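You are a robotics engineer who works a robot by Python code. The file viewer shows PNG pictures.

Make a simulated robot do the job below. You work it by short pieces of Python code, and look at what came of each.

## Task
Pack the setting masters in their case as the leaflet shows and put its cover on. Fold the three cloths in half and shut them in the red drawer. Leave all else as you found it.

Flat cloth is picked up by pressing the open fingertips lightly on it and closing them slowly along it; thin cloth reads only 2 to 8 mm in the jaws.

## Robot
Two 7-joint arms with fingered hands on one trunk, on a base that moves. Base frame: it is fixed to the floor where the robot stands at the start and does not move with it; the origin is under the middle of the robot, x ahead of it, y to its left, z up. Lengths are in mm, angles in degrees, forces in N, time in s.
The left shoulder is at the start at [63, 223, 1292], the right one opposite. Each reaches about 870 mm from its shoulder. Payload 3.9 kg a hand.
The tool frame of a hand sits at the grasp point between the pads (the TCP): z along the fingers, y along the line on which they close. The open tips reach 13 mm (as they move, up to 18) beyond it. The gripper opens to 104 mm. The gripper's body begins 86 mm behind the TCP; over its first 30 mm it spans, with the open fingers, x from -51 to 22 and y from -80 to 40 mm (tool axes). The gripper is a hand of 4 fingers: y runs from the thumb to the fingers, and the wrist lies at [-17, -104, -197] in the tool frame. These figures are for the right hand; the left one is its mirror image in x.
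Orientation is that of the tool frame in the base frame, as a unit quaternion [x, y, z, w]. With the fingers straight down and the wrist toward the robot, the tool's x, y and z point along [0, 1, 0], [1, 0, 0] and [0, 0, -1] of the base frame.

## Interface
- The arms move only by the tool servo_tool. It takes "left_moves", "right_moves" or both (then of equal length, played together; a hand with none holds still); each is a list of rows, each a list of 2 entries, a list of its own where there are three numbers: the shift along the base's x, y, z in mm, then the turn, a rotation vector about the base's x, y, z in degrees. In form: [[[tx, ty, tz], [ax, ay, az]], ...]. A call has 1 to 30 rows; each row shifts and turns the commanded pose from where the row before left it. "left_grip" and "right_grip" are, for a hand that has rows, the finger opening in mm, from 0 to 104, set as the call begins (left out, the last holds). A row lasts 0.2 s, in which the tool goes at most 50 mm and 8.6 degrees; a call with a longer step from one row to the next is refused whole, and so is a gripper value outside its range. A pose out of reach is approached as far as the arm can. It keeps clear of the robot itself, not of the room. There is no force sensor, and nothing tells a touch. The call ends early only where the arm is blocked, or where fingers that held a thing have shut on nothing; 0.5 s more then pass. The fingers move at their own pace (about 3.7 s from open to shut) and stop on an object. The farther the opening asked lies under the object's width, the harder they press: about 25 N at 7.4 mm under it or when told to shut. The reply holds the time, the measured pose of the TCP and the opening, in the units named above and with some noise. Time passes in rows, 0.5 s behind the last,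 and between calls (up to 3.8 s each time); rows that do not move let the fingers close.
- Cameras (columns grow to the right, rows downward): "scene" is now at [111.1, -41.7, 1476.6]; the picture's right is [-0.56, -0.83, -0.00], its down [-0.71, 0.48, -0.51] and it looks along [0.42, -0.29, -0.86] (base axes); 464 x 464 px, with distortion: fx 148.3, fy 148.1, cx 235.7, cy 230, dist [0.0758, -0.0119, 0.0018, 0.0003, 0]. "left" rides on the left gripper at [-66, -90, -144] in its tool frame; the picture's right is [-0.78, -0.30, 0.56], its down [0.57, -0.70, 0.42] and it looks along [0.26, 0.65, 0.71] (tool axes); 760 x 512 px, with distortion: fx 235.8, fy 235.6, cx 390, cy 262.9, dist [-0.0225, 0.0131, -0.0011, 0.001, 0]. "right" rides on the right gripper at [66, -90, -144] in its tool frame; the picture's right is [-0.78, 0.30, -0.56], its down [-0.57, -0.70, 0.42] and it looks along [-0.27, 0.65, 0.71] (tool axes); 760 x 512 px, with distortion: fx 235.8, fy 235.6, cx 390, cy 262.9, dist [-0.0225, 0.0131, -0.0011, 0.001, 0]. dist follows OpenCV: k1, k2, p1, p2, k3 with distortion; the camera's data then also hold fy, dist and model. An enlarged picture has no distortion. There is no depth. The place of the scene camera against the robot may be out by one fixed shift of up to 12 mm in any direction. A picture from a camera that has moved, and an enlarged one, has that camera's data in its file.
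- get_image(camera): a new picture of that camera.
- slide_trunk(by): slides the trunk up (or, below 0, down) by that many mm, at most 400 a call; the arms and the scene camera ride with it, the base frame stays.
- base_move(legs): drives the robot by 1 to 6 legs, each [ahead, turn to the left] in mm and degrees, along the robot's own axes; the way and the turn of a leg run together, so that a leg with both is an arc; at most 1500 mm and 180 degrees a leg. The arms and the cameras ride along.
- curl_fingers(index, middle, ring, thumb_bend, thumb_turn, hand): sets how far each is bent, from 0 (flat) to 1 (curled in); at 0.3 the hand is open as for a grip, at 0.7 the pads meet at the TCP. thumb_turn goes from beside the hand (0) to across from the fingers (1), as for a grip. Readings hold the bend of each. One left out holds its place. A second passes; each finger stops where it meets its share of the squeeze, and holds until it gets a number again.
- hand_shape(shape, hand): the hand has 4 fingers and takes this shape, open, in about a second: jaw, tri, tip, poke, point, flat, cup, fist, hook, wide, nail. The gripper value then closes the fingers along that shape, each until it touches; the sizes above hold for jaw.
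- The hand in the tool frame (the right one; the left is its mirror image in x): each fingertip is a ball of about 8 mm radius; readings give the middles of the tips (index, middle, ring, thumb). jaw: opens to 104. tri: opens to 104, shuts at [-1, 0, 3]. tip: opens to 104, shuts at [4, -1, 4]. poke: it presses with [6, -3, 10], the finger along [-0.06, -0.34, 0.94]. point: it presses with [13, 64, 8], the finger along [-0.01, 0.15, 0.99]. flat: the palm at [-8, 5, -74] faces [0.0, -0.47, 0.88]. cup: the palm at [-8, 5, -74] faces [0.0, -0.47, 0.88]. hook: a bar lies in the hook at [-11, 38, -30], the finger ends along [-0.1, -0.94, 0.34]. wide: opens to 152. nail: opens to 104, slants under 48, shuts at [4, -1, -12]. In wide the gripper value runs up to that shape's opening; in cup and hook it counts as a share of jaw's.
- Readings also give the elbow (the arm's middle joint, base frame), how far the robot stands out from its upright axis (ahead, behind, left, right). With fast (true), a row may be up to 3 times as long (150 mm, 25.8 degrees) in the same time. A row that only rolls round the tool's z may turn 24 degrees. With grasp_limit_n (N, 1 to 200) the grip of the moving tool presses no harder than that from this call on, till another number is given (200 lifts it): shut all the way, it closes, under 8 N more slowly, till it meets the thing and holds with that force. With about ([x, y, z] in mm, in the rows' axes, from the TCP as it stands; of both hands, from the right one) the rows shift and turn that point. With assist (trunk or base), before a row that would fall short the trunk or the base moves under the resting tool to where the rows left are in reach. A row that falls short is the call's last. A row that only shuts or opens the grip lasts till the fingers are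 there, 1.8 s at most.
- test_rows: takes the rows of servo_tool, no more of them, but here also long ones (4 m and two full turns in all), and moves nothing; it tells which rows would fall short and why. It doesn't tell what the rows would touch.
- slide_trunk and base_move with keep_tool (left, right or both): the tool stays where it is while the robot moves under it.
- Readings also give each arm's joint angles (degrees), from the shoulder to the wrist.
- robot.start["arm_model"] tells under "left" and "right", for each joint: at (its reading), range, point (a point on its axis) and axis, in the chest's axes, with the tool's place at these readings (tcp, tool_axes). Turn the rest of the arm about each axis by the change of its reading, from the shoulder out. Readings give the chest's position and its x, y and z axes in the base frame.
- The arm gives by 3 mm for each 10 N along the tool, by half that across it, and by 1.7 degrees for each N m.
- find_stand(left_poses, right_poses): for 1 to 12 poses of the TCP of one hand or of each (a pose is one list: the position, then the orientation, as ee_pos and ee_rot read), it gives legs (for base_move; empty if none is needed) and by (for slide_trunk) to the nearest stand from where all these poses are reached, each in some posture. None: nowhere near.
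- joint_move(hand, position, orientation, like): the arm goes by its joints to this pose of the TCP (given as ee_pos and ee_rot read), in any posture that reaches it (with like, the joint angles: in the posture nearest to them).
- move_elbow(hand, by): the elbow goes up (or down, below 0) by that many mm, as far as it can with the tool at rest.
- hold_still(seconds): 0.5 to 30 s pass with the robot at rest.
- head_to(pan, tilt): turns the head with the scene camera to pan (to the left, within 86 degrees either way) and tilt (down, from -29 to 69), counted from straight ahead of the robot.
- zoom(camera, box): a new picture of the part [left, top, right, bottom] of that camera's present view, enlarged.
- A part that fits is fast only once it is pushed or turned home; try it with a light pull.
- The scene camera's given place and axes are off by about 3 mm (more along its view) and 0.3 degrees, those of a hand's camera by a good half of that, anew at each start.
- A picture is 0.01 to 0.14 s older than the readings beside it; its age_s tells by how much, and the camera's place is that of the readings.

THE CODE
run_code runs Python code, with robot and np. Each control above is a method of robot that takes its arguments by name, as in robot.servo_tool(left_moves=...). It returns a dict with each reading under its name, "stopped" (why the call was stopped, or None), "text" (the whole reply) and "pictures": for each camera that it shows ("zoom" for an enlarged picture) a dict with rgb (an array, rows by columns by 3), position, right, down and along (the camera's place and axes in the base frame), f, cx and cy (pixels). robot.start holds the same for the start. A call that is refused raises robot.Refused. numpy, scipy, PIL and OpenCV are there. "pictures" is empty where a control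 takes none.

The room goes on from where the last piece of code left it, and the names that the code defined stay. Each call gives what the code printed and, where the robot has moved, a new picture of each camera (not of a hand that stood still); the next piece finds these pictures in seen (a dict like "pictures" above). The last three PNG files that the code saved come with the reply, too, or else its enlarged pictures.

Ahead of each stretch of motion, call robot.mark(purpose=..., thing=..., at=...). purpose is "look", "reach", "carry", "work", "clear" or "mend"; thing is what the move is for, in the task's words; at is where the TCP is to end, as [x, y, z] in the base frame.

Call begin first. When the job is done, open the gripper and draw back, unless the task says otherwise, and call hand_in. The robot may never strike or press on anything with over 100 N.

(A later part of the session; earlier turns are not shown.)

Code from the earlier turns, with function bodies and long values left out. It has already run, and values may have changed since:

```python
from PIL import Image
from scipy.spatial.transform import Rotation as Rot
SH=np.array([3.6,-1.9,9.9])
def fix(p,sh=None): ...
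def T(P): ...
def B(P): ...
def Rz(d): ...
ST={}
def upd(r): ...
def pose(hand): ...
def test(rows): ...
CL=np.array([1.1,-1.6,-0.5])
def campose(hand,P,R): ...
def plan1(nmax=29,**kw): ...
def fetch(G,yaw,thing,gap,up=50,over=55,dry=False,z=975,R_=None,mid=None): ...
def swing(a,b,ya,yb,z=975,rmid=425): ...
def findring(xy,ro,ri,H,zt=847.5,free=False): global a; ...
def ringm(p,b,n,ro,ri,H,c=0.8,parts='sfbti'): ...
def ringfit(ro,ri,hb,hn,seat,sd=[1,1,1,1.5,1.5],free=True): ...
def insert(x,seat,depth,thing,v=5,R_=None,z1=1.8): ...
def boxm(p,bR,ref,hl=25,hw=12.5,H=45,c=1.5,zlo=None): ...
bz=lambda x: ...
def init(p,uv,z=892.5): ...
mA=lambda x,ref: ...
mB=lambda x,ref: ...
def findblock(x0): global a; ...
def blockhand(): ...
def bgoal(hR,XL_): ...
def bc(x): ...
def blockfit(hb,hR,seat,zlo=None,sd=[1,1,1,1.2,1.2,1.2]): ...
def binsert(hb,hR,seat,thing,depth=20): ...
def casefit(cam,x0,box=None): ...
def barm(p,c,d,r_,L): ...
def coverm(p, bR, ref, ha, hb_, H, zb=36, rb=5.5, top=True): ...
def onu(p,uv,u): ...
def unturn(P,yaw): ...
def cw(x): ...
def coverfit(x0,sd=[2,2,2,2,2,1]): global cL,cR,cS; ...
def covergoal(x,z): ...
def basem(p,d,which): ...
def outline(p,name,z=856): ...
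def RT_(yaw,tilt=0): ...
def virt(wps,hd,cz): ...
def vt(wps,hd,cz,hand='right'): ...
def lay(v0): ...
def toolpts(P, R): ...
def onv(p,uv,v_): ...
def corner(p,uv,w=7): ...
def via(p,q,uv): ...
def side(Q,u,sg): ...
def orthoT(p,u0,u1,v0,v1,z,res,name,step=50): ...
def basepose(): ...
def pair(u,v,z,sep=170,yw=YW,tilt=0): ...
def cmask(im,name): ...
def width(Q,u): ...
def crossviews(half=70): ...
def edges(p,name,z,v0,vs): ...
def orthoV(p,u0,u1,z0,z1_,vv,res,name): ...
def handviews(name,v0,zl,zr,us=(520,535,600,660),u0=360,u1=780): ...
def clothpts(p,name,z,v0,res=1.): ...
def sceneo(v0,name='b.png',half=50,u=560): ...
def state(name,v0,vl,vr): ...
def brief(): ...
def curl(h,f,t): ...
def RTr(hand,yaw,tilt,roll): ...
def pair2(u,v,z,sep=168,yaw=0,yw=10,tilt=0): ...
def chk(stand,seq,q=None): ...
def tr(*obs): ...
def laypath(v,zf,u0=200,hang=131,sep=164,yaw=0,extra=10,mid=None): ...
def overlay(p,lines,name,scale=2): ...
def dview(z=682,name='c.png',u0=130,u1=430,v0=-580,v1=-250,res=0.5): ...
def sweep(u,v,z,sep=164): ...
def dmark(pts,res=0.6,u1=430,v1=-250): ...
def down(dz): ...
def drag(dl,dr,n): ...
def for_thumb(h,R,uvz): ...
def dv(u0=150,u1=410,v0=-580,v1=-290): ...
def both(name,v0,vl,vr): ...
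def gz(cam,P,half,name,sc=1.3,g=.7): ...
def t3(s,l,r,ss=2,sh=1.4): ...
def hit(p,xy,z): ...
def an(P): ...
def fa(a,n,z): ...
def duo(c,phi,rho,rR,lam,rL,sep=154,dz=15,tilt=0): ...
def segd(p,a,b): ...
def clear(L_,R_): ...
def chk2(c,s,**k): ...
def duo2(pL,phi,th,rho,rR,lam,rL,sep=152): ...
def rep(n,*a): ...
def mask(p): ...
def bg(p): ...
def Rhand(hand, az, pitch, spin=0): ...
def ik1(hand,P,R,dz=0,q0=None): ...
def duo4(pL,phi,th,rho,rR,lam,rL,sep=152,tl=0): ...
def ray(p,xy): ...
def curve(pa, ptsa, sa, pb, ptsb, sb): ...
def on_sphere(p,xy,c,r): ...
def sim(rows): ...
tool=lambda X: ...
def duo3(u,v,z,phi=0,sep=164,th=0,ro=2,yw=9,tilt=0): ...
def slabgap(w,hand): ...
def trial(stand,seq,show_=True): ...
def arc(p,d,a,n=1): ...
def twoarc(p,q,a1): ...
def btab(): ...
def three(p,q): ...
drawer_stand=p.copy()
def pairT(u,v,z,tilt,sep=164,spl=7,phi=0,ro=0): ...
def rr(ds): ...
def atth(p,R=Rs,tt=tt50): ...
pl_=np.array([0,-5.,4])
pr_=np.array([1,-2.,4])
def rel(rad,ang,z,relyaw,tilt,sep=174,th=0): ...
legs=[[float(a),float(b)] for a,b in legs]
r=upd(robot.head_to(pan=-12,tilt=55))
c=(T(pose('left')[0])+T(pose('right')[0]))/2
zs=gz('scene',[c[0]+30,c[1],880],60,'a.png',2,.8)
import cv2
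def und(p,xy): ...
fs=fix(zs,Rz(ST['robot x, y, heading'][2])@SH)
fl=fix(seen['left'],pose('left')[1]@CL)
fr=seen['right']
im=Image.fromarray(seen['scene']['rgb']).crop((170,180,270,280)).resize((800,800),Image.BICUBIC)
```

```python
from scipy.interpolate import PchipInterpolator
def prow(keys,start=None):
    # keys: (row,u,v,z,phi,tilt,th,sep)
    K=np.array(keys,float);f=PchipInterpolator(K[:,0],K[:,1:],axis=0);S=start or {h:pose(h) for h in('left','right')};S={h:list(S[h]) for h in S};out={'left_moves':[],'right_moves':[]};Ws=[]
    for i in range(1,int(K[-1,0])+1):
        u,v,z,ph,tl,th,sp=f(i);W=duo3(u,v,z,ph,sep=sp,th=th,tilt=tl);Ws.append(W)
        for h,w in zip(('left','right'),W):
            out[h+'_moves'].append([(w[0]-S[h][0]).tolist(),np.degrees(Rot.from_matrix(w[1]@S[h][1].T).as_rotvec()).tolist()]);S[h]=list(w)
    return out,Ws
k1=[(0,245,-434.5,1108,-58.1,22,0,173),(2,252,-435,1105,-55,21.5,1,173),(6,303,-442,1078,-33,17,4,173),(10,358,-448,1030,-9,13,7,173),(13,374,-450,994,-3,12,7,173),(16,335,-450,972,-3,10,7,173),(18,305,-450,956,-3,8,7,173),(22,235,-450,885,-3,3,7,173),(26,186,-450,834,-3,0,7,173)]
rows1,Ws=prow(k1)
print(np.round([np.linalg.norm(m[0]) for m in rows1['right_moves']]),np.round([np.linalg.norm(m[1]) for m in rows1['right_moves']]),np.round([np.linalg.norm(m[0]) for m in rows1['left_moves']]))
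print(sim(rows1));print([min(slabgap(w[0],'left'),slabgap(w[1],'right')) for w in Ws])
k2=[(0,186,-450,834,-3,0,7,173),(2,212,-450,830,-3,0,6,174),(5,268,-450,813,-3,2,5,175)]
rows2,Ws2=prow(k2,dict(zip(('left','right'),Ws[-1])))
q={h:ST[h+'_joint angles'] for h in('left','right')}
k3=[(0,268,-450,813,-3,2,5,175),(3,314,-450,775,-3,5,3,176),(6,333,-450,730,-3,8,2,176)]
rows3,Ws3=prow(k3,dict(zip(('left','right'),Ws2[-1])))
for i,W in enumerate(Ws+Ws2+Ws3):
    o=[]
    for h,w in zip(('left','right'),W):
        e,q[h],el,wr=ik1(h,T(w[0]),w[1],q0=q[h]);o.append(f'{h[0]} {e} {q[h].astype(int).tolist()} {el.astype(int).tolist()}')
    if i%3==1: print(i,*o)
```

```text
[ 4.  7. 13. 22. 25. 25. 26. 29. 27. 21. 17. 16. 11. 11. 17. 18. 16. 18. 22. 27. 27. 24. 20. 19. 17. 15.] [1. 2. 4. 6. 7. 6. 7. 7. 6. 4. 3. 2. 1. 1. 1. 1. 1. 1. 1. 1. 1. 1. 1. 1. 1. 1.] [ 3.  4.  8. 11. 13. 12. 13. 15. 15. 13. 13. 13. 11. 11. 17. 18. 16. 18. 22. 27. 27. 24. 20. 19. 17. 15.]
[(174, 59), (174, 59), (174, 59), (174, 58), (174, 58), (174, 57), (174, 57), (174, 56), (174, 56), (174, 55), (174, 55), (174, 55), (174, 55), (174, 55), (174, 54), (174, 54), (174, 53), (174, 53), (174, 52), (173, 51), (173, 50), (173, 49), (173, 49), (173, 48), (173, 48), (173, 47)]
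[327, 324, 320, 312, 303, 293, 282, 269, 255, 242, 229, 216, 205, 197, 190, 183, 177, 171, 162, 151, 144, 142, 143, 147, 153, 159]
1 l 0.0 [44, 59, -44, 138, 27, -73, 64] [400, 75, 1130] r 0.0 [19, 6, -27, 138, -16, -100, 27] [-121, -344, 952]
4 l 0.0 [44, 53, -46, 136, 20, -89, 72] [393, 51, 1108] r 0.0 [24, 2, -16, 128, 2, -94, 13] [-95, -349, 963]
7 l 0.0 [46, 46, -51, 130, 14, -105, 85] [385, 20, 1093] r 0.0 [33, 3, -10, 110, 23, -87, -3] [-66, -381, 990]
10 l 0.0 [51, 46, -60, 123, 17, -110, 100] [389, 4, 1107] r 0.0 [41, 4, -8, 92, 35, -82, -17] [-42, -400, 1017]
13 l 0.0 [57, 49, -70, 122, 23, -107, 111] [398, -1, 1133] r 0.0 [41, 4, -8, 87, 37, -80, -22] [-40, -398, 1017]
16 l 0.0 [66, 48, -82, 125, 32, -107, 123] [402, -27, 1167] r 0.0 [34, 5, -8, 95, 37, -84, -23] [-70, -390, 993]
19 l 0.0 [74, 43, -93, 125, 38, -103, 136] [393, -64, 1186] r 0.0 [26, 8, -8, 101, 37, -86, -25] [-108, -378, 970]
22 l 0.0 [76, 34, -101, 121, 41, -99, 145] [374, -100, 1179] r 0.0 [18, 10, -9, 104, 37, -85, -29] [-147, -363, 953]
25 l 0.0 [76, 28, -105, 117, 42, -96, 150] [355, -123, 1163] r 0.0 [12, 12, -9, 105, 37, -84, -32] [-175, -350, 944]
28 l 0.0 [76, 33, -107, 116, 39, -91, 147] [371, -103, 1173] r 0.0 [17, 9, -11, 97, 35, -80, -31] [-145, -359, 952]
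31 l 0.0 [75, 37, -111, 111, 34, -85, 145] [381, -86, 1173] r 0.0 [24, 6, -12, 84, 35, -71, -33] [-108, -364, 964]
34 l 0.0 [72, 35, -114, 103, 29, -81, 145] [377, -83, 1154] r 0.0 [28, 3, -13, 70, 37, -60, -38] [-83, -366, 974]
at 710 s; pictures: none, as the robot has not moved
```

```python
allr={h:rows1[h]+rows2[h]+rows3[h] for h in rows1}
r=test(allr)
if 'every row' in r['text']:
    robot.mark(purpose='work',thing='white cloth',at=Ws2[-1][1][0].round().tolist())
    r=robot.servo_tool(**rows1);picsE=r['pictures'];upd(r);RlE=pose('left')[1];print(r.get('stopped'),r['time'])
    if not r.get('stopped'):
        r=robot.servo_tool(**rows2);upd(r);print(r.get('stopped'),r['time'])
    for h in('left','right'):
        print(h,T(pose(h)[0]).round(1),ST[h+'_joint angles'],ST[h+'_finger_gap'],ST[h+'_fingertips'])
    print(picsE.keys())
    for n,c in(('a.png','left'),('b.png','right')):
        if c in picsE: Image.fromarray(picsE[c]['rgb']).resize((1140,768),Image.BICUBIC).save(n)
    if 'scene' in picsE: Image.fromarray(picsE['scene']['rgb']).crop((160,180,280,300)).resize((840,840),Image.BICUBIC).save('c.png')
```

```text
37 rows: every row is in reach
left fingertips at the last pose, as now bent (base frame): [[391.0, -317.0, 732.0], [393.0, -299.0, 729.0], [392.0, -281.0, 733.0], [381.0, -306.0, 730.0]]
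right fingertips at the last pose, as now bent (base frame): [[405.0, -478.0, 732.0], [409.0, -495.0, 731.0], [411.0, -514.0, 734.0], [400.0, -489.0, 731.0]]
None 715.3
None 717.9
left [ 276.7 -364.1  815.4] [38.4, 31.2, -76.0, 108.3, 7.4, -100.9, 115.2] 0.0 [[-7.4, -0.1, 3.5], [10.8, 2.2, 4.7], [28.6, 0.2, -0.3], [4.4, -9.2, 3.2]]
right [ 265.2 -538.7  819.7] [23.6, 18.1, -22.0, 90.0, 43.5, -68.2, -23.6] 0.0 [[6.9, 2.8, 3.9], [-11.2, 2.1, 5.3], [-28.9, 0.0, 0.9], [-2.7, -3.5, 4.6]]
dict_keys([])
at 718 s; pictures: scene, right, left
```

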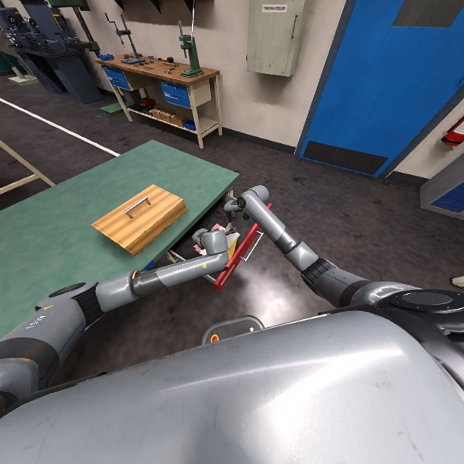

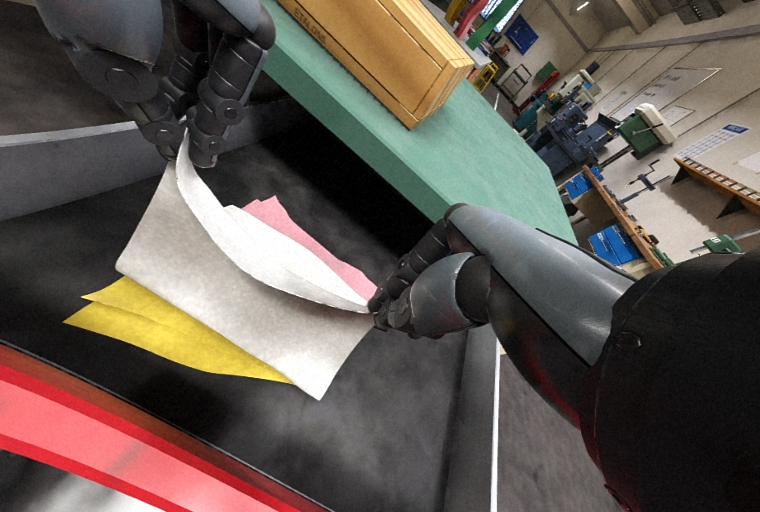

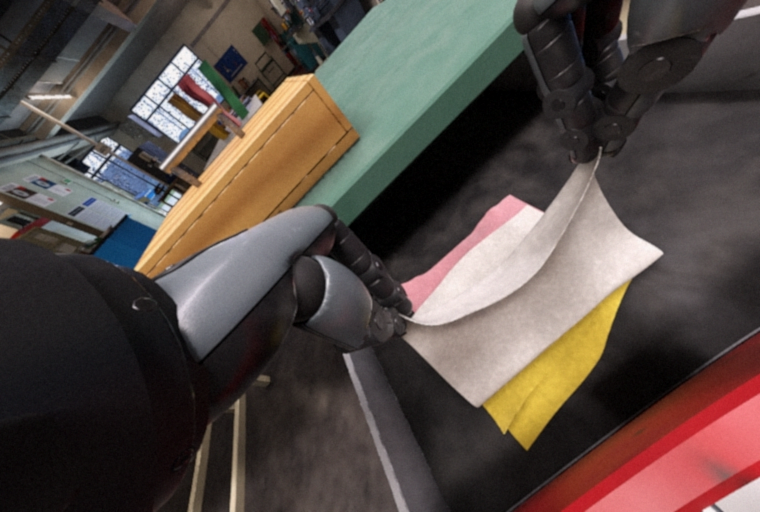

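```python
fl=fix(seen['left'],pose('left')[1]@CL);fr=seen['right']
Image.fromarray(seen['left']['rgb']).crop((380,120,690,440)).resize((1085,1120),Image.BICUBIC).save('a.png')
Image.fromarray(seen['right']['rgb']).crop((90,110,400,420)).resize((1085,1085),Image.BICUBIC).save('b.png')
print('LL',[hit(fr,und(fr,(232,204)),z).round() for z in(690,700)])
print('LR',[hit(fl,und(fl,(528,205)),z).round() for z in(690,700)])
print('fold L',hit(fr,und(fr,(116,269)),692).round(),hit(fl,und(fl,(478,405)),692).round())
print('fold R',hit(fr,und(fr,(320,400)),688).round(),hit(fl,und(fl,(662,254)),688).round())
for h,p in(('left',pl_),('right',pr_)): print(T(pose(h)[0]+pose(h)[1]@p).round(1))
```

```text
LL [array([ 341., -342.,  690.]), array([ 335., -348.,  700.])]
LR [array([ 349., -552.,  690.]), array([ 342., -546.,  700.])]
fold L [ 217. -346.  692.] [ 218. -349.  692.]
fold R [ 219. -562.  688.] [ 219. -561.  688.]
[ 272.  -363.2  811.2]
[ 263.3 -537.8  815.7]
at 718 s; pictures: a.png, b.png
```

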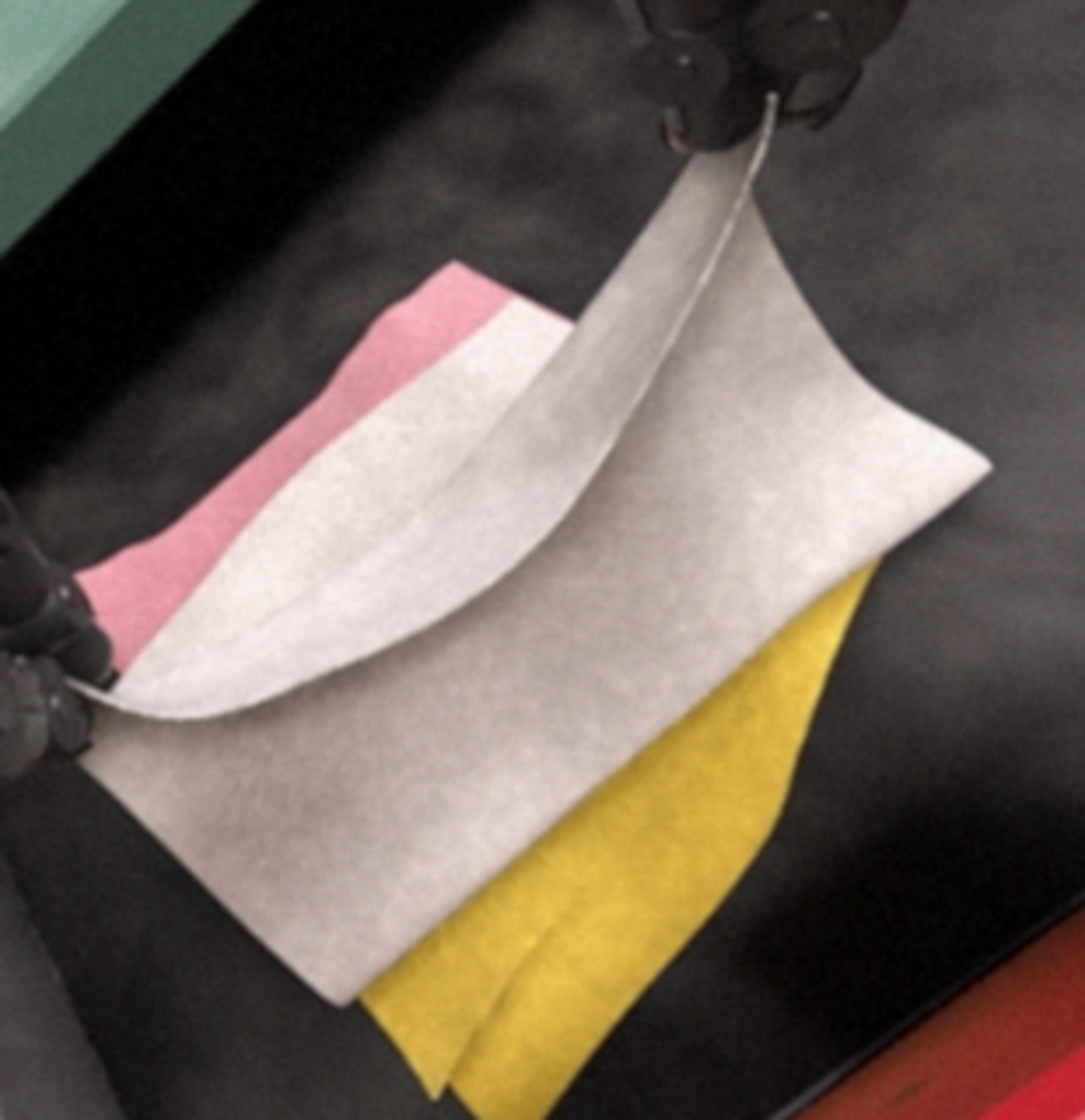

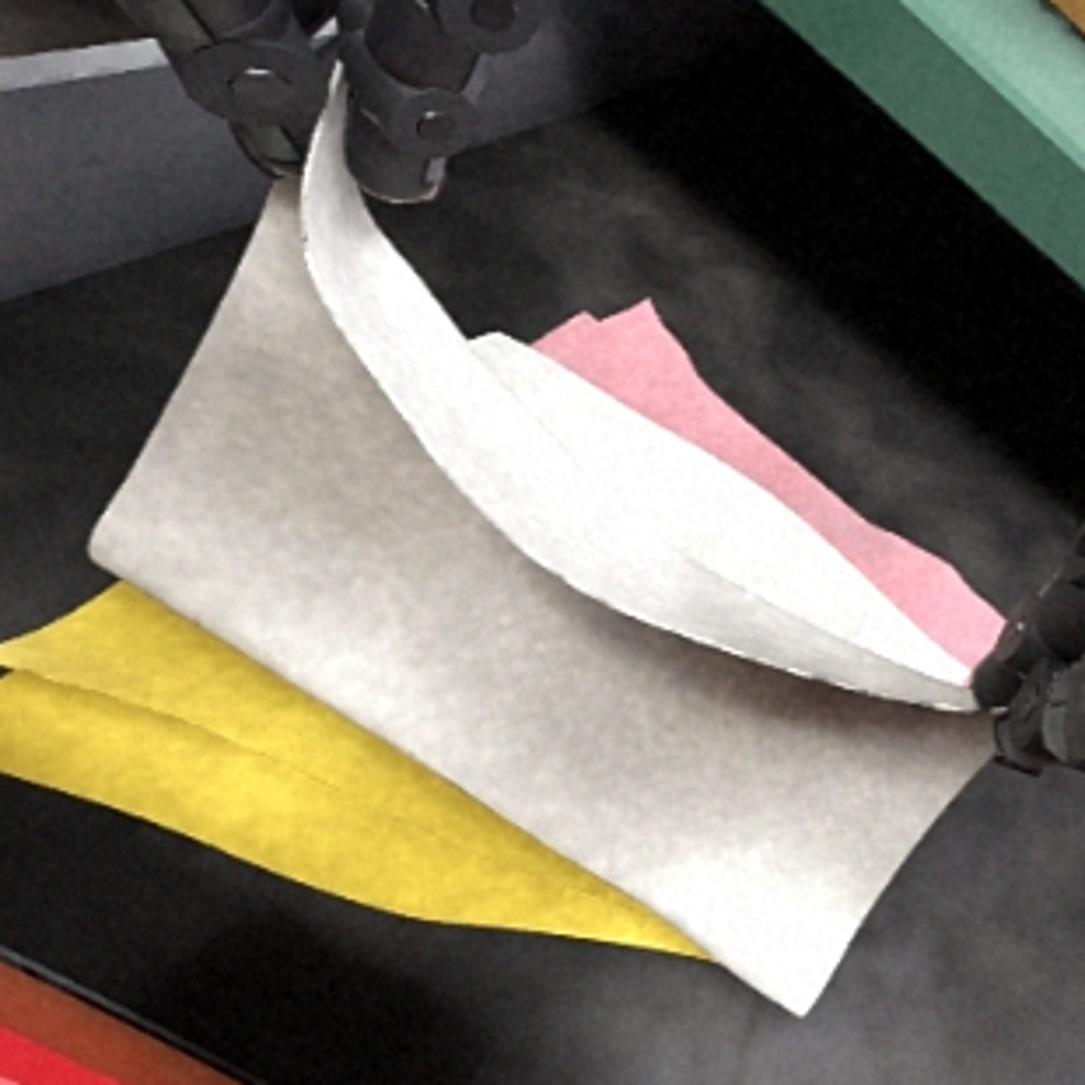

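```python
La=lambda x,y:und(fl,(380+x/3.5,120+y/3.5));Ra=lambda x,y:und(fr,(90+x/3.5,110+y/3.5))
print('right side')
c=curve(fl,[La(*p) for p in[(992,466),(950,436),(905,410),(868,385),(835,340),(800,285),(775,240),(753,200)]],1,fr,[Ra(*p) for p in[(803,1017),(830,975),(852,935),(880,890),(915,840),(955,795),(993,757),(1015,735)]],1)
pr=T(pose('right')[0]+pose('right')[1]@pr_);c=np.vstack([c,pr]);print(np.linalg.norm(np.diff(c,axis=0),axis=1).sum())
print('left side')
c=curve(fr,[Ra(*p) for p in[(88,552),(97,522),(130,468),(175,390),(215,315),(250,240),(275,185)]],1,fl,[La(*p) for p in[(345,1007),(320,990),(270,945),(200,875),(130,810),(76,760),(50,735)]],1)
pl=T(pose('left')[0]+pose('left')[1]@pl_);c=np.vstack([c,pl]);print(np.linalg.norm(np.diff(c,axis=0),axis=1).sum())
print('top edge')
c=curve(fr,[Ra(*p) for p in[(340,62),(318,125),(303,190),(312,270),(360,370),(430,460),(540,565),(680,638),(830,688),(970,710)]],1,fl,[La(*p) for p in[(30,660),(70,683),(120,705),(190,718),(300,688),(420,632),(510,570),(600,460),(680,320),(740,205),(775,95)]],1)
print('lower edge',[hit(fr,Ra(*p),697).round()[:2].tolist() for p in[(497,332),(600,390),(700,447),(770,492),(850,562),(970,670)]],[hit(fl,La(*p),697).round()[:2].tolist() for p in[(517,295),(420,370),(330,445),(240,535),(130,665)]])
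print('fold',[hit(fr,Ra(*p),691).round()[:2].tolist() for p in[(90,556),(300,695),(500,825),(700,952),(803,1017)]])
```

```text
right side
(np.float64(664.2157016047572), np.float64(253.4476318915023)) [ 218.3 -560.4  691.5] 0.0
(np.float64(652.528091165022), np.float64(244.7827696750117)) [ 227.2 -559.3  698.7] 0.0
(np.float64(639.8791850167388), np.float64(237.25365373070738)) [ 236.4 -558.   704.3] 0.1
(np.float64(629.3908541470449), np.float64(230.01940841832905)) [ 244.4 -556.6  710.8] 0.0
(np.float64(619.9619962693887), np.float64(217.0366820583835)) [ 251.1 -552.5  730. ] 0.0
(np.float64(609.9197631709635), np.float64(201.1792696753992)) [ 258.2 -549.   750.3] 0.1
(np.float64(602.7276014204137), np.float64(188.21369800211056)) [ 263.8 -547.8  764.1] 0.1
(np.float64(596.392844973629), np.float64(176.6927232842279)) [ 269.2 -547.7  774.7] 0.1
144.68545576330843
left side
(np.float64(112.47743645935032), np.float64(268.12179399088785)) [ 215.8 -349.8  702.3] 0.0
(np.float64(115.01007043623889), np.float64(259.46269255093875)) [ 220.2 -349.   710.5] 0.0
(np.float64(124.32947449161179), np.float64(243.8487770431048)) [ 229.8 -348.5  723.2] 0.1
(np.float64(137.17834348148622), np.float64(221.2809628609406)) [ 242.4 -349.3  744. ] 0.1
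(np.float64(148.69657232396457), np.float64(199.58938694098504)) [ 253.  -350.1  763.1] 0.1
(np.float64(158.8312347015169), np.float64(177.92260772253746)) [ 262.5 -350.6  781.3] 0.1
(np.float64(166.08746052177023), np.float64(162.04996535499225)) [ 268.6 -351.2  794.1] 0.0
127.35429054411013
top edge
(np.float64(184.9528841083024), np.float64(126.59747257780825)) [ 269.2 -366.3  833.4] 2.1
(np.float64(178.52619461208107), np.float64(144.72508650700513)) [ 265.2 -367.3  824. ] 0.0
(np.float64(174.12116767248787), np.float64(163.4471142780077)) [ 198.9 -445.4  907.9] 0.0
(np.float64(176.64149301084055), np.float64(186.50043624056212)) [ 251.6 -378.9  806. ] 0.0
(np.float64(190.53016517964969), np.float64(215.35827319069108)) [ 204.9 -441.9  880.2] 0.0
(np.float64(210.92889752601144), np.float64(241.34661803413954)) [ 241.3 -413.9  793.2] 0.0
(np.float64(243.0015253773181), np.float64(271.6075909954787)) [ 256.5 -430.3  748.6] 0.0
(np.float64(283.65112009345944), np.float64(292.5299202819323)) [ 237.3 -472.6  803.6] 0.0
(np.float64(326.91683009211545), np.float64(306.7758365844751)) [ 245.6 -501.2  807.3] 0.0
(np.float64(367.0875679858633), np.float64(313.00646929314036)) [  61.1 -444.2 1127.5] 0.0
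lower edge [[336.0, -347.0], [343.0, -383.0], [350.0, -420.0], [353.0, -449.0], [350.0, -489.0], [344.0, -550.0]] [[345.0, -549.0], [349.0, -508.0], [352.0, -467.0], [349.0, -420.0], [339.0, -357.0]]
fold [[218.0, -345.0], [217.0, -402.0], [217.0, -461.0], [218.0, -525.0], [218.0, -561.0]]
at 718 s; pictures: none, as the robot has not moved
```

```python
k3=[(0,268,-450,813,-3,2,5,175),(3,224,-452,822,0,1,7,176),(6,180,-453,812,2,0,8,177),(9,206,-454,814,2,0,8,178),(12,255,-454,804,3.5,-1,6,180),(15,300,-455,769,5,-3,3,182),(18,321,-455,733,6,-4,1,183),(20,325,-455,720,6,-4,0,183)]
rows3,Ws3=prow(k3)
print(sim(rows3));gaps=[min(slabgap(w[0],'left'),slabgap(w[1],'right')) for w in Ws3];print(gaps)
q={h:ST[h+'_joint angles'] for h in('left','right')}
for i,W in enumerate(Ws3):
    o=[]
    for h,w in zip(('left','right'),W):
        e,q[h],el,wr=ik1(h,T(w[0]),w[1],q0=q[h]);o.append(f'{h[0]} {e} {q[h].astype(int).tolist()} {el.astype(int).tolist()} {wr.astype(int).tolist()}')
    if i%3==1: print(i,*o)
```

```text
[(176, 51), (176, 51), (176, 51), (177, 51), (177, 51), (177, 51), (178, 52), (178, 52), (178, 52), (179, 53), (180, 53), (180, 54), (181, 54), (182, 54), (182, 54), (183, 54), (183, 54), (183, 54), (183, 54), (183, 54)]
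[95, 111, 127, 146, 161, 167, 163, 153, 142, 127, 107, 87, 68, 50, 35, 25, 15, 9, 6, 5]
1 l 0.0 [39, 28, -78, 109, 9, -106, 119] [319, -23, 1018] [141, -322, 1015] r 0.0 [21, 21, -20, 95, 46, -72, -26] [-169, -407, 972] [134, -579, 1022]
4 l 0.0 [42, 21, -83, 108, 13, -111, 128] [302, -53, 1015] [89, -328, 1010] r 0.0 [15, 24, -17, 101, 49, -75, -30] [-202, -400, 967] [93, -585, 1018]
7 l 0.0 [49, 24, -88, 109, 21, -109, 135] [323, -67, 1043] [95, -329, 1009] r 0.0 [17, 23, -18, 99, 49, -75, -30] [-194, -401, 967] [101, -587, 1017]
10 l 0.0 [56, 31, -92, 110, 28, -101, 138] [354, -66, 1083] [138, -330, 1006] r 0.0 [24, 20, -20, 90, 48, -73, -31] [-153, -410, 977] [149, -589, 1013]
13 l 0.0 [56, 35, -92, 106, 29, -93, 136] [365, -50, 1091] [191, -333, 984] r 0.0 [34, 15, -25, 72, 48, -68, -34] [-97, -417, 998] [209, -592, 988]
16 l 0.0 [55, 35, -94, 99, 28, -86, 135] [363, -44, 1082] [222, -335, 949] r 0.0 [43, 9, -28, 52, 51, -60, -40] [-49, -415, 1023] [246, -593, 950]
19 l 0.0 [54, 33, -95, 94, 28, -82, 135] [358, -46, 1075] [231, -335, 926] r 0.0 [48, 6, -28, 40, 54, -55, -46] [-23, -409, 1039] [255, -593, 926]
at 718 s; pictures: none, as the robot has not moved
```

```python
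k3=[(0,268,-450,813,-3,2,5,175),(3,224,-452,822,0,1,7,176),(6,180,-453,812,2,0,8,177),(9,206,-454,814,2,0,8,178),(12,255,-454,804,3.5,0,6,180),(15,300,-455,769,5,1,3,182),(18,321,-455,733,5.5,3,1,183),(20,325,-455,720,5.5,4,0,183)]
rows3,Ws3=prow(k3);gaps=[min(slabgap(w[0],'left'),slabgap(w[1],'right')) for w in Ws3];print(gaps)
r=test(rows3)
if 'every row' in r['text'] and min(gaps)>=14:
    robot.mark(purpose='work',thing='white cloth',at=Ws3[-1][1][0].round().tolist())
    r=robot.servo_tool(**rows3);upd(r);print(r.get('stopped'),r['time'])
    for h in('left','right'):
        print(h,T(pose(h)[0]).round(1),ST[h+'_joint angles'],ST[h+'_finger_gap'],ST[h+'_fingertips'])
```

```text
[95, 111, 127, 146, 161, 167, 163, 153, 142, 127, 107, 88, 70, 53, 40, 31, 25, 23, 21, 21]
20 rows: every row is in reach
left fingertips at the last pose, as now bent (base frame): [[371.0, -320.0, 721.0], [371.0, -302.0, 719.0], [367.0, -285.0, 723.0], [361.0, -310.0, 720.0]]
right fingertips at the last pose, as now bent (base frame): [[410.0, -485.0, 720.0], [417.0, -501.0, 719.0], [422.0, -519.0, 722.0], [409.0, -496.0, 720.0]]
None 722.7
left [ 321.1 -364.3  723.5] [36.0, 26.5, -78.5, 88.7, 4.8, -90.8, 122.1] 0.0 [[-7.4, -0.1, 3.5], [10.8, 2.2, 4.7], [28.6, 0.2, -0.3], [4.4, -9.2, 3.2]]
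right [ 336.  -545.8  724. ] [41.6, 9.9, -28.0, 48.5, 60.2, -51.3, -48.6] 0.0 [[7.0, 0.9, 4.2], [-11.2, 2.1, 5.3], [-28.9, 0.0, 0.9], [-2.7, -3.5, 4.6]]
at 723 s; pictures: scene, right, left
```

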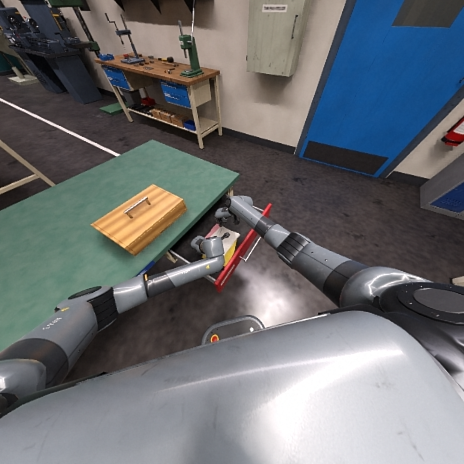

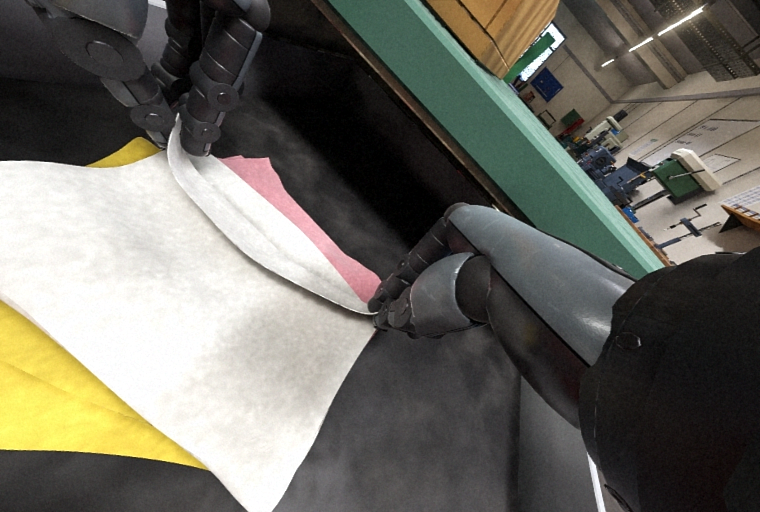

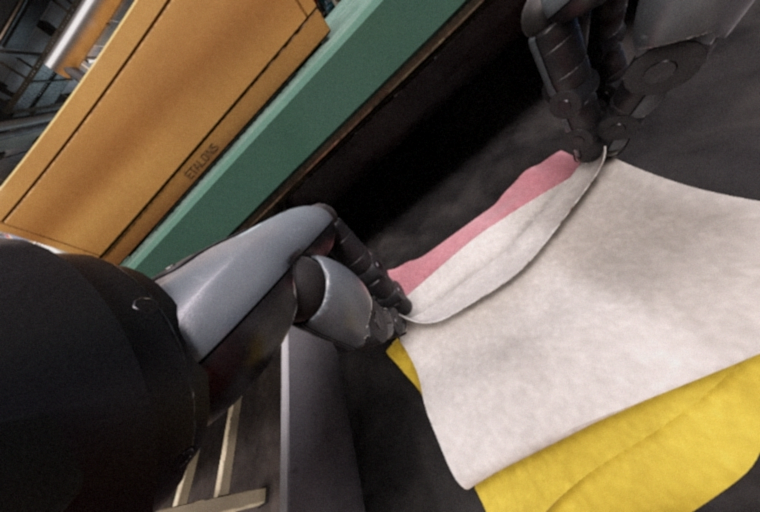

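```python
fl=fix(seen['left'],pose('left')[1]@CL);fr=seen['right']
Image.fromarray(seen['left']['rgb']).crop((370,110,670,370)).resize((1200,1040),Image.BICUBIC).save('a.png')
Image.fromarray(seen['right']['rgb']).crop((120,90,420,350)).resize((1200,1040),Image.BICUBIC).save('b.png')
print('fold L',hit(fl,und(fl,(468,489)),690).round(),[hit(fl,und(fl,p),690).round() for p in[(560,440),(650,400),(759,355)]])
print('fold',[hit(fr,und(fr,p),690).round() for p in[(0,300),(100,380),(200,462),(250,510)]])
```

```text
fold L [ 216. -351.  690.] [array([ 218., -408.,  690.]), array([ 217., -453.,  690.]), array([ 217., -495.,  690.])]
fold [array([ 218., -410.,  690.]), array([ 217., -462.,  690.]), array([ 218., -521.,  690.]), array([ 217., -555.,  690.])]
at 723 s; pictures: a.png, b.png
```

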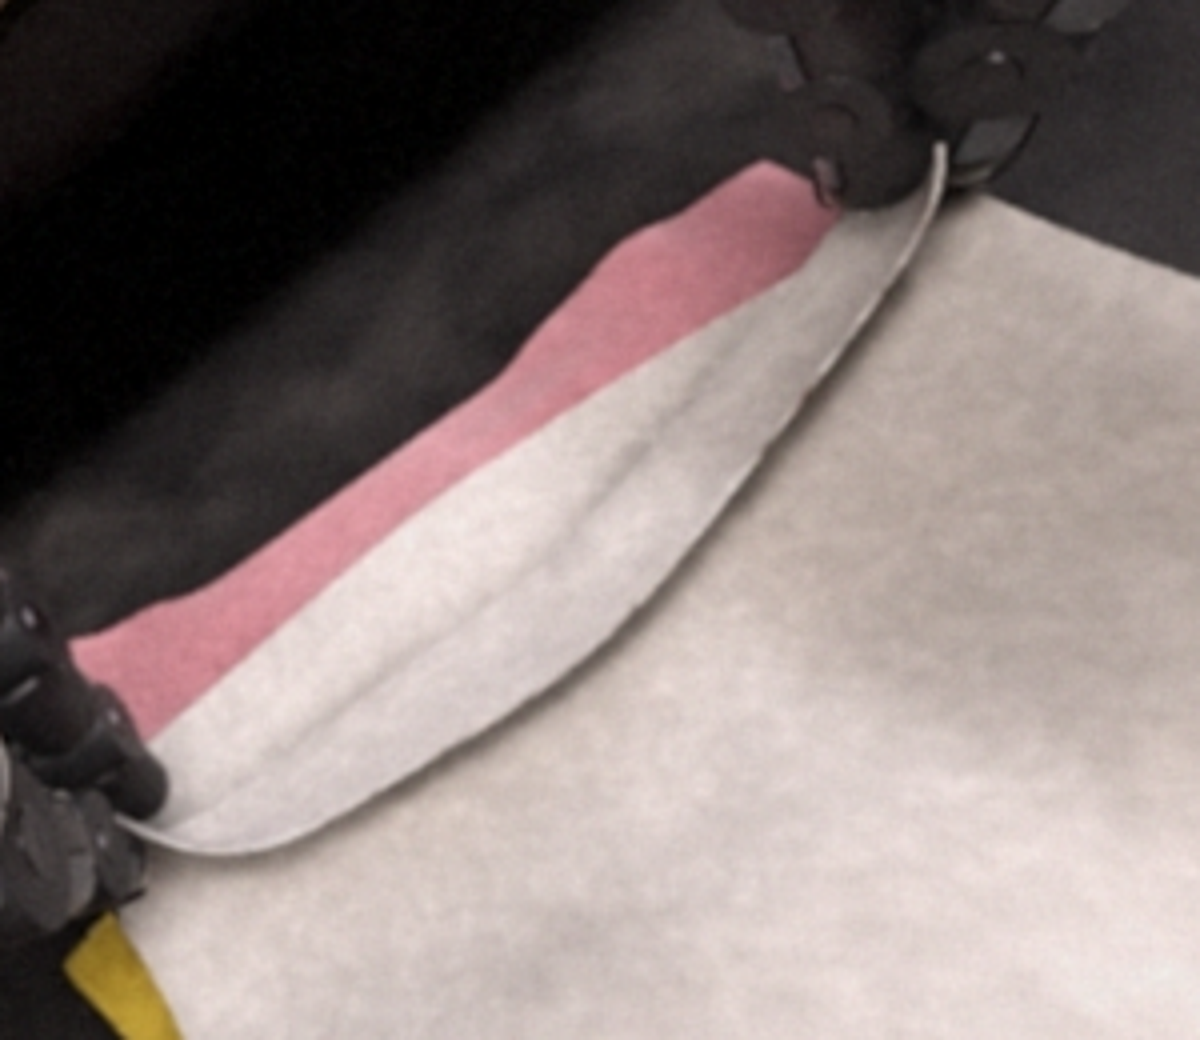

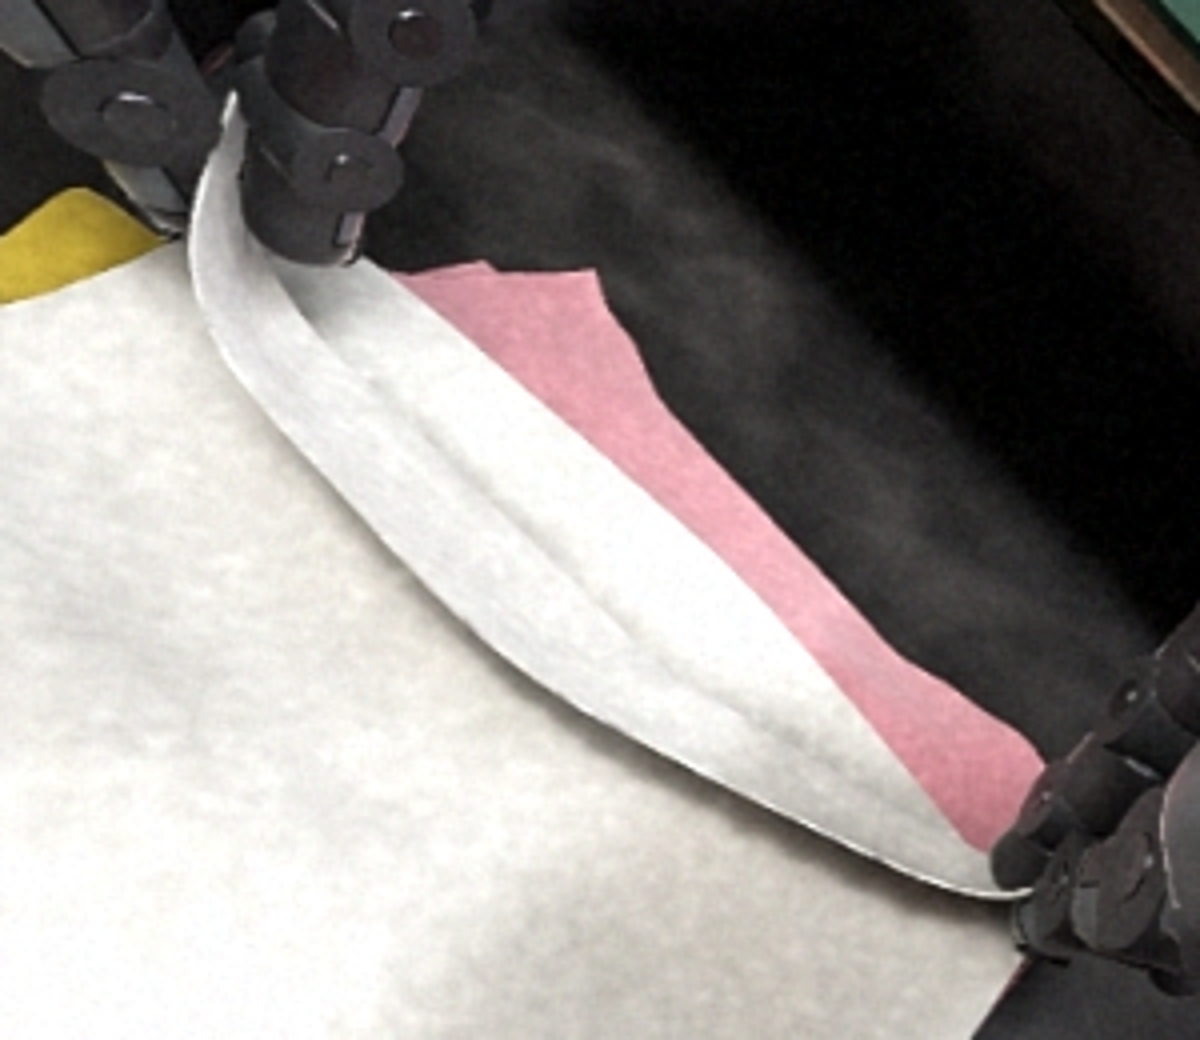

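```python
La=lambda x,y:und(fl,(370+x/4,110+y/4));Ra=lambda x,y:und(fr,(120+x/4,90+y/4))
eL=[(118,820),(170,845),(230,853),(300,838),(400,785),(500,720),(600,645),(690,555),(760,465),(840,360),(900,268),(935,200),(941,145)]
eR=[(233,92),(205,165),(190,240),(200,305),(240,385),(310,470),(400,570),(500,660),(620,735),(750,800),(880,862),(970,893),(1030,892)]
for z in(705,712,720,728):
    print(z,'L',[hit(fl,La(*p),z)[:2].round().astype(int).tolist() for p in eL[2:11]])
    print(z,'R',[hit(fr,Ra(*p),z)[:2].round().astype(int).tolist() for p in eR[3:12]])
for z in(700,706,712):
    print('crest',z,[hit(fl,La(*p),z)[:2].round().astype(int).tolist() for p in[(200,810),(330,715),(480,600),(600,490),(700,385)]],[hit(fr,Ra(*p),z)[:2].round().astype(int).tolist() for p in[(300,315),(410,420),(520,530),(630,635),(760,725)]])
for z in(694,700):
    print('lower',z,[hit(fl,La(*p),z)[:2].round().astype(int).tolist() for p in[(155,738),(300,605),(450,485),(620,378),(795,272)]],[hit(fr,Ra(*p),z)[:2].round().astype(int).tolist() for p in[(370,260),(520,385),(680,520),(830,675),(970,845)]])
print(T(fl['position']),T(fr['position']))
```

```text
705 L [[306, -378], [300, -391], [298, -411], [298, -432], [299, -452], [303, -473], [310, -491], [317, -513], [326, -532]]
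705 R [[308, -369], [302, -385], [300, -404], [299, -426], [300, -448], [305, -470], [313, -493], [323, -518], [332, -535]]
712 L [[302, -380], [297, -392], [295, -412], [294, -431], [295, -451], [299, -470], [306, -488], [313, -509], [321, -527]]
712 R [[304, -375], [299, -391], [297, -409], [295, -430], [296, -451], [301, -472], [309, -494], [319, -518], [327, -534]]
720 L [[297, -382], [292, -394], [290, -412], [290, -430], [291, -449], [295, -468], [301, -484], [308, -504], [315, -521]]
720 R [[300, -382], [295, -397], [293, -414], [292, -434], [292, -454], [297, -474], [305, -495], [314, -517], [322, -533]]
728 L [[293, -384], [288, -395], [286, -412], [286, -430], [287, -447], [291, -465], [296, -481], [303, -499], [310, -515]]
728 R [[295, -389], [291, -404], [289, -420], [288, -439], [289, -457], [293, -476], [300, -496], [309, -517], [317, -532]]
crest 700 [[320, -375], [321, -408], [323, -444], [328, -474], [334, -500]] [[323, -370], [323, -397], [323, -426], [323, -454], [329, -482]]
crest 706 [[317, -377], [317, -408], [319, -443], [323, -472], [329, -497]] [[319, -375], [319, -401], [319, -429], [320, -456], [325, -483]]
crest 712 [[313, -379], [314, -409], [315, -442], [319, -470], [325, -494]] [[315, -380], [316, -405], [316, -432], [316, -458], [322, -485]]
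lower 694 [[346, -372], [353, -416], [355, -457], [351, -496], [347, -531]] [[347, -355], [351, -392], [356, -435], [355, -482], [349, -530]]
lower 700 [[342, -374], [348, -416], [350, -456], [346, -493], [342, -527]] [[343, -360], [347, -397], [351, -438], [350, -483], [344, -529]]
[ 217.2 -419.   863.3] [ 224.2 -511.   862.4]
at 723 s; pictures: none, as the robot has not moved
```

```python
def prow2(keys):
    # keys: (row,u,v,z,phi,tilt,th,sep,yw)
    K=np.array(keys,float);f=PchipInterpolator(K[:,0],K[:,1:],axis=0);S={h:list(pose(h)) for h in('left','right')};out={'left_moves':[],'right_moves':[]};Ws=[]
    for i in range(1,int(K[-1,0])+1):
        u,v,z,ph,tl,th,sp,yw=f(i);W=duo3(u,v,z,ph,sep=sp,th=th,tilt=tl,yw=yw);Ws.append(W)
        for h,w in zip(('left','right'),W):
            out[h+'_moves'].append([(w[0]-S[h][0]).tolist(),np.degrees(Rot.from_matrix(w[1]@S[h][1].T).as_rotvec()).tolist()]);S[h]=list(w)
    return out,Ws
k4=[(0,325,-455,720,5.5,4,0,183,9),(3,339,-456,729,4,9,0,189,5),(7,350,-457,713,3,13,0,191,3)]
rows4,Ws4=prow2(k4);gaps=[(slabgap(w[0],'left'),slabgap(w[1],'right')) for w in Ws4];print(gaps,sim(rows4))
r=test(rows4)
if 'every row' in r['text'] and np.min(gaps)>=12 and min(c for d,c in sim(rows4))>15:
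    robot.mark(purpose='work',thing='white cloth',at=Ws4[-1][1][0].round().tolist())
    r=robot.servo_tool(**rows4);upd(r);print(r.get('stopped'),r['time'])
    for h in('left','right'):
        print(h,T(pose(h)[0]).round(1),ST[h+'_joint angles'],ST[h+'_finger_gap'],ST[h+'_fingertips'])
```

```text
[(42, 21), (40, 21), (37, 21), (35, 21), (34, 21), (35, 21), (34, 22)] [(186, 57), (188, 55), (190, 53), (191, 51), (191, 49), (192, 48), (192, 47)]
7 rows: every row is in reach
left fingertips at the last pose, as now bent (base frame): [[399.0, -314.0, 716.0], [399.0, -296.0, 714.0], [393.0, -278.0, 717.0], [389.0, -304.0, 713.0]]
right fingertips at the last pose, as now bent (base frame): [[432.0, -489.0, 714.0], [438.0, -506.0, 712.0], [439.0, -525.0, 715.0], [430.0, -500.0, 712.0]]
None 724.7
left [ 349.3 -361.2  718.4] [37.1, 24.0, -81.9, 81.6, -0.4, -93.7, 128.1] 0.0 [[-7.4, -0.1, 3.5], [10.8, 2.2, 4.7], [28.6, 0.2, -0.3], [4.4, -9.2, 3.2]]
right [ 355.6 -553.2  717.1] [39.0, 8.1, -24.0, 47.2, 62.4, -40.8, -49.4] 0.0 [[7.0, 0.9, 4.2], [-11.2, 2.1, 5.3], [-28.9, 0.0, 0.9], [-2.8, -5.3, 4.0]]
at 725 s; pictures: scene, right, left
```

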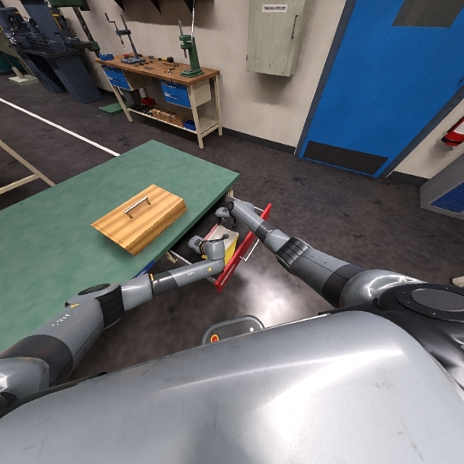

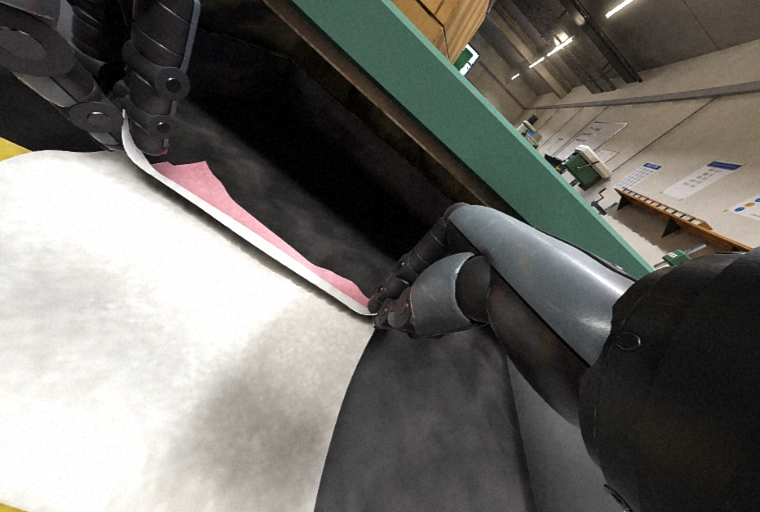

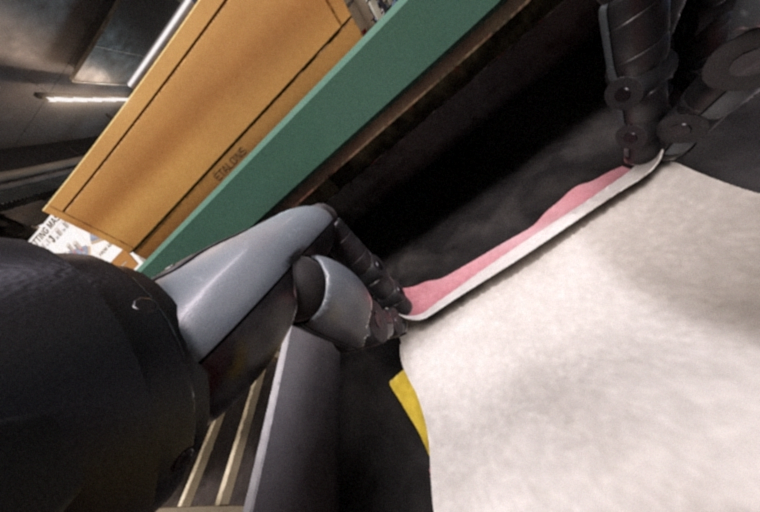

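```python
fl=fix(seen['left'],pose('left')[1]@CL);fr=seen['right']
Image.fromarray(seen['left']['rgb']).crop((380,110,700,370)).resize((1280,1040),Image.BICUBIC).save('a.png')
Image.fromarray(seen['right']['rgb']).crop((90,90,410,350)).resize((1280,1040),Image.BICUBIC).save('b.png')
for z in(705,712,720):
    print(z,'edge',[hit(fl,und(fl,p),z)[:2].round().astype(int).tolist() for p in[(450,302),(500,271),(550,239),(600,207),(640,180)]],[hit(fr,und(fr,p),z)[:2].round().astype(int).tolist() for p in[(150,175),(200,207),(250,241),(300,275),(340,302)]])
print([hit(fr,und(fr,p),690).round() for p in[(0,504),(20,511)]],T(fl['position']),T(fr['position']))
```

```text
705 edge [[339, -400], [340, -440], [342, -476], [344, -509], [346, -534]] [[339, -380], [342, -411], [343, -448], [345, -487], [346, -521]]
712 edge [[333, -401], [334, -439], [336, -473], [338, -505], [340, -529]] [[334, -387], [336, -416], [337, -451], [339, -488], [340, -520]]
720 edge [[327, -402], [328, -438], [329, -470], [331, -500], [333, -522]] [[327, -394], [329, -422], [331, -454], [332, -489], [333, -519]]
[array([ 225., -471.,  690.]), array([ 225., -476.,  690.])] [ 228.7 -422.6  840.3] [ 230.4 -504.9  838.9]
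at 725 s; pictures: a.png, b.png
```

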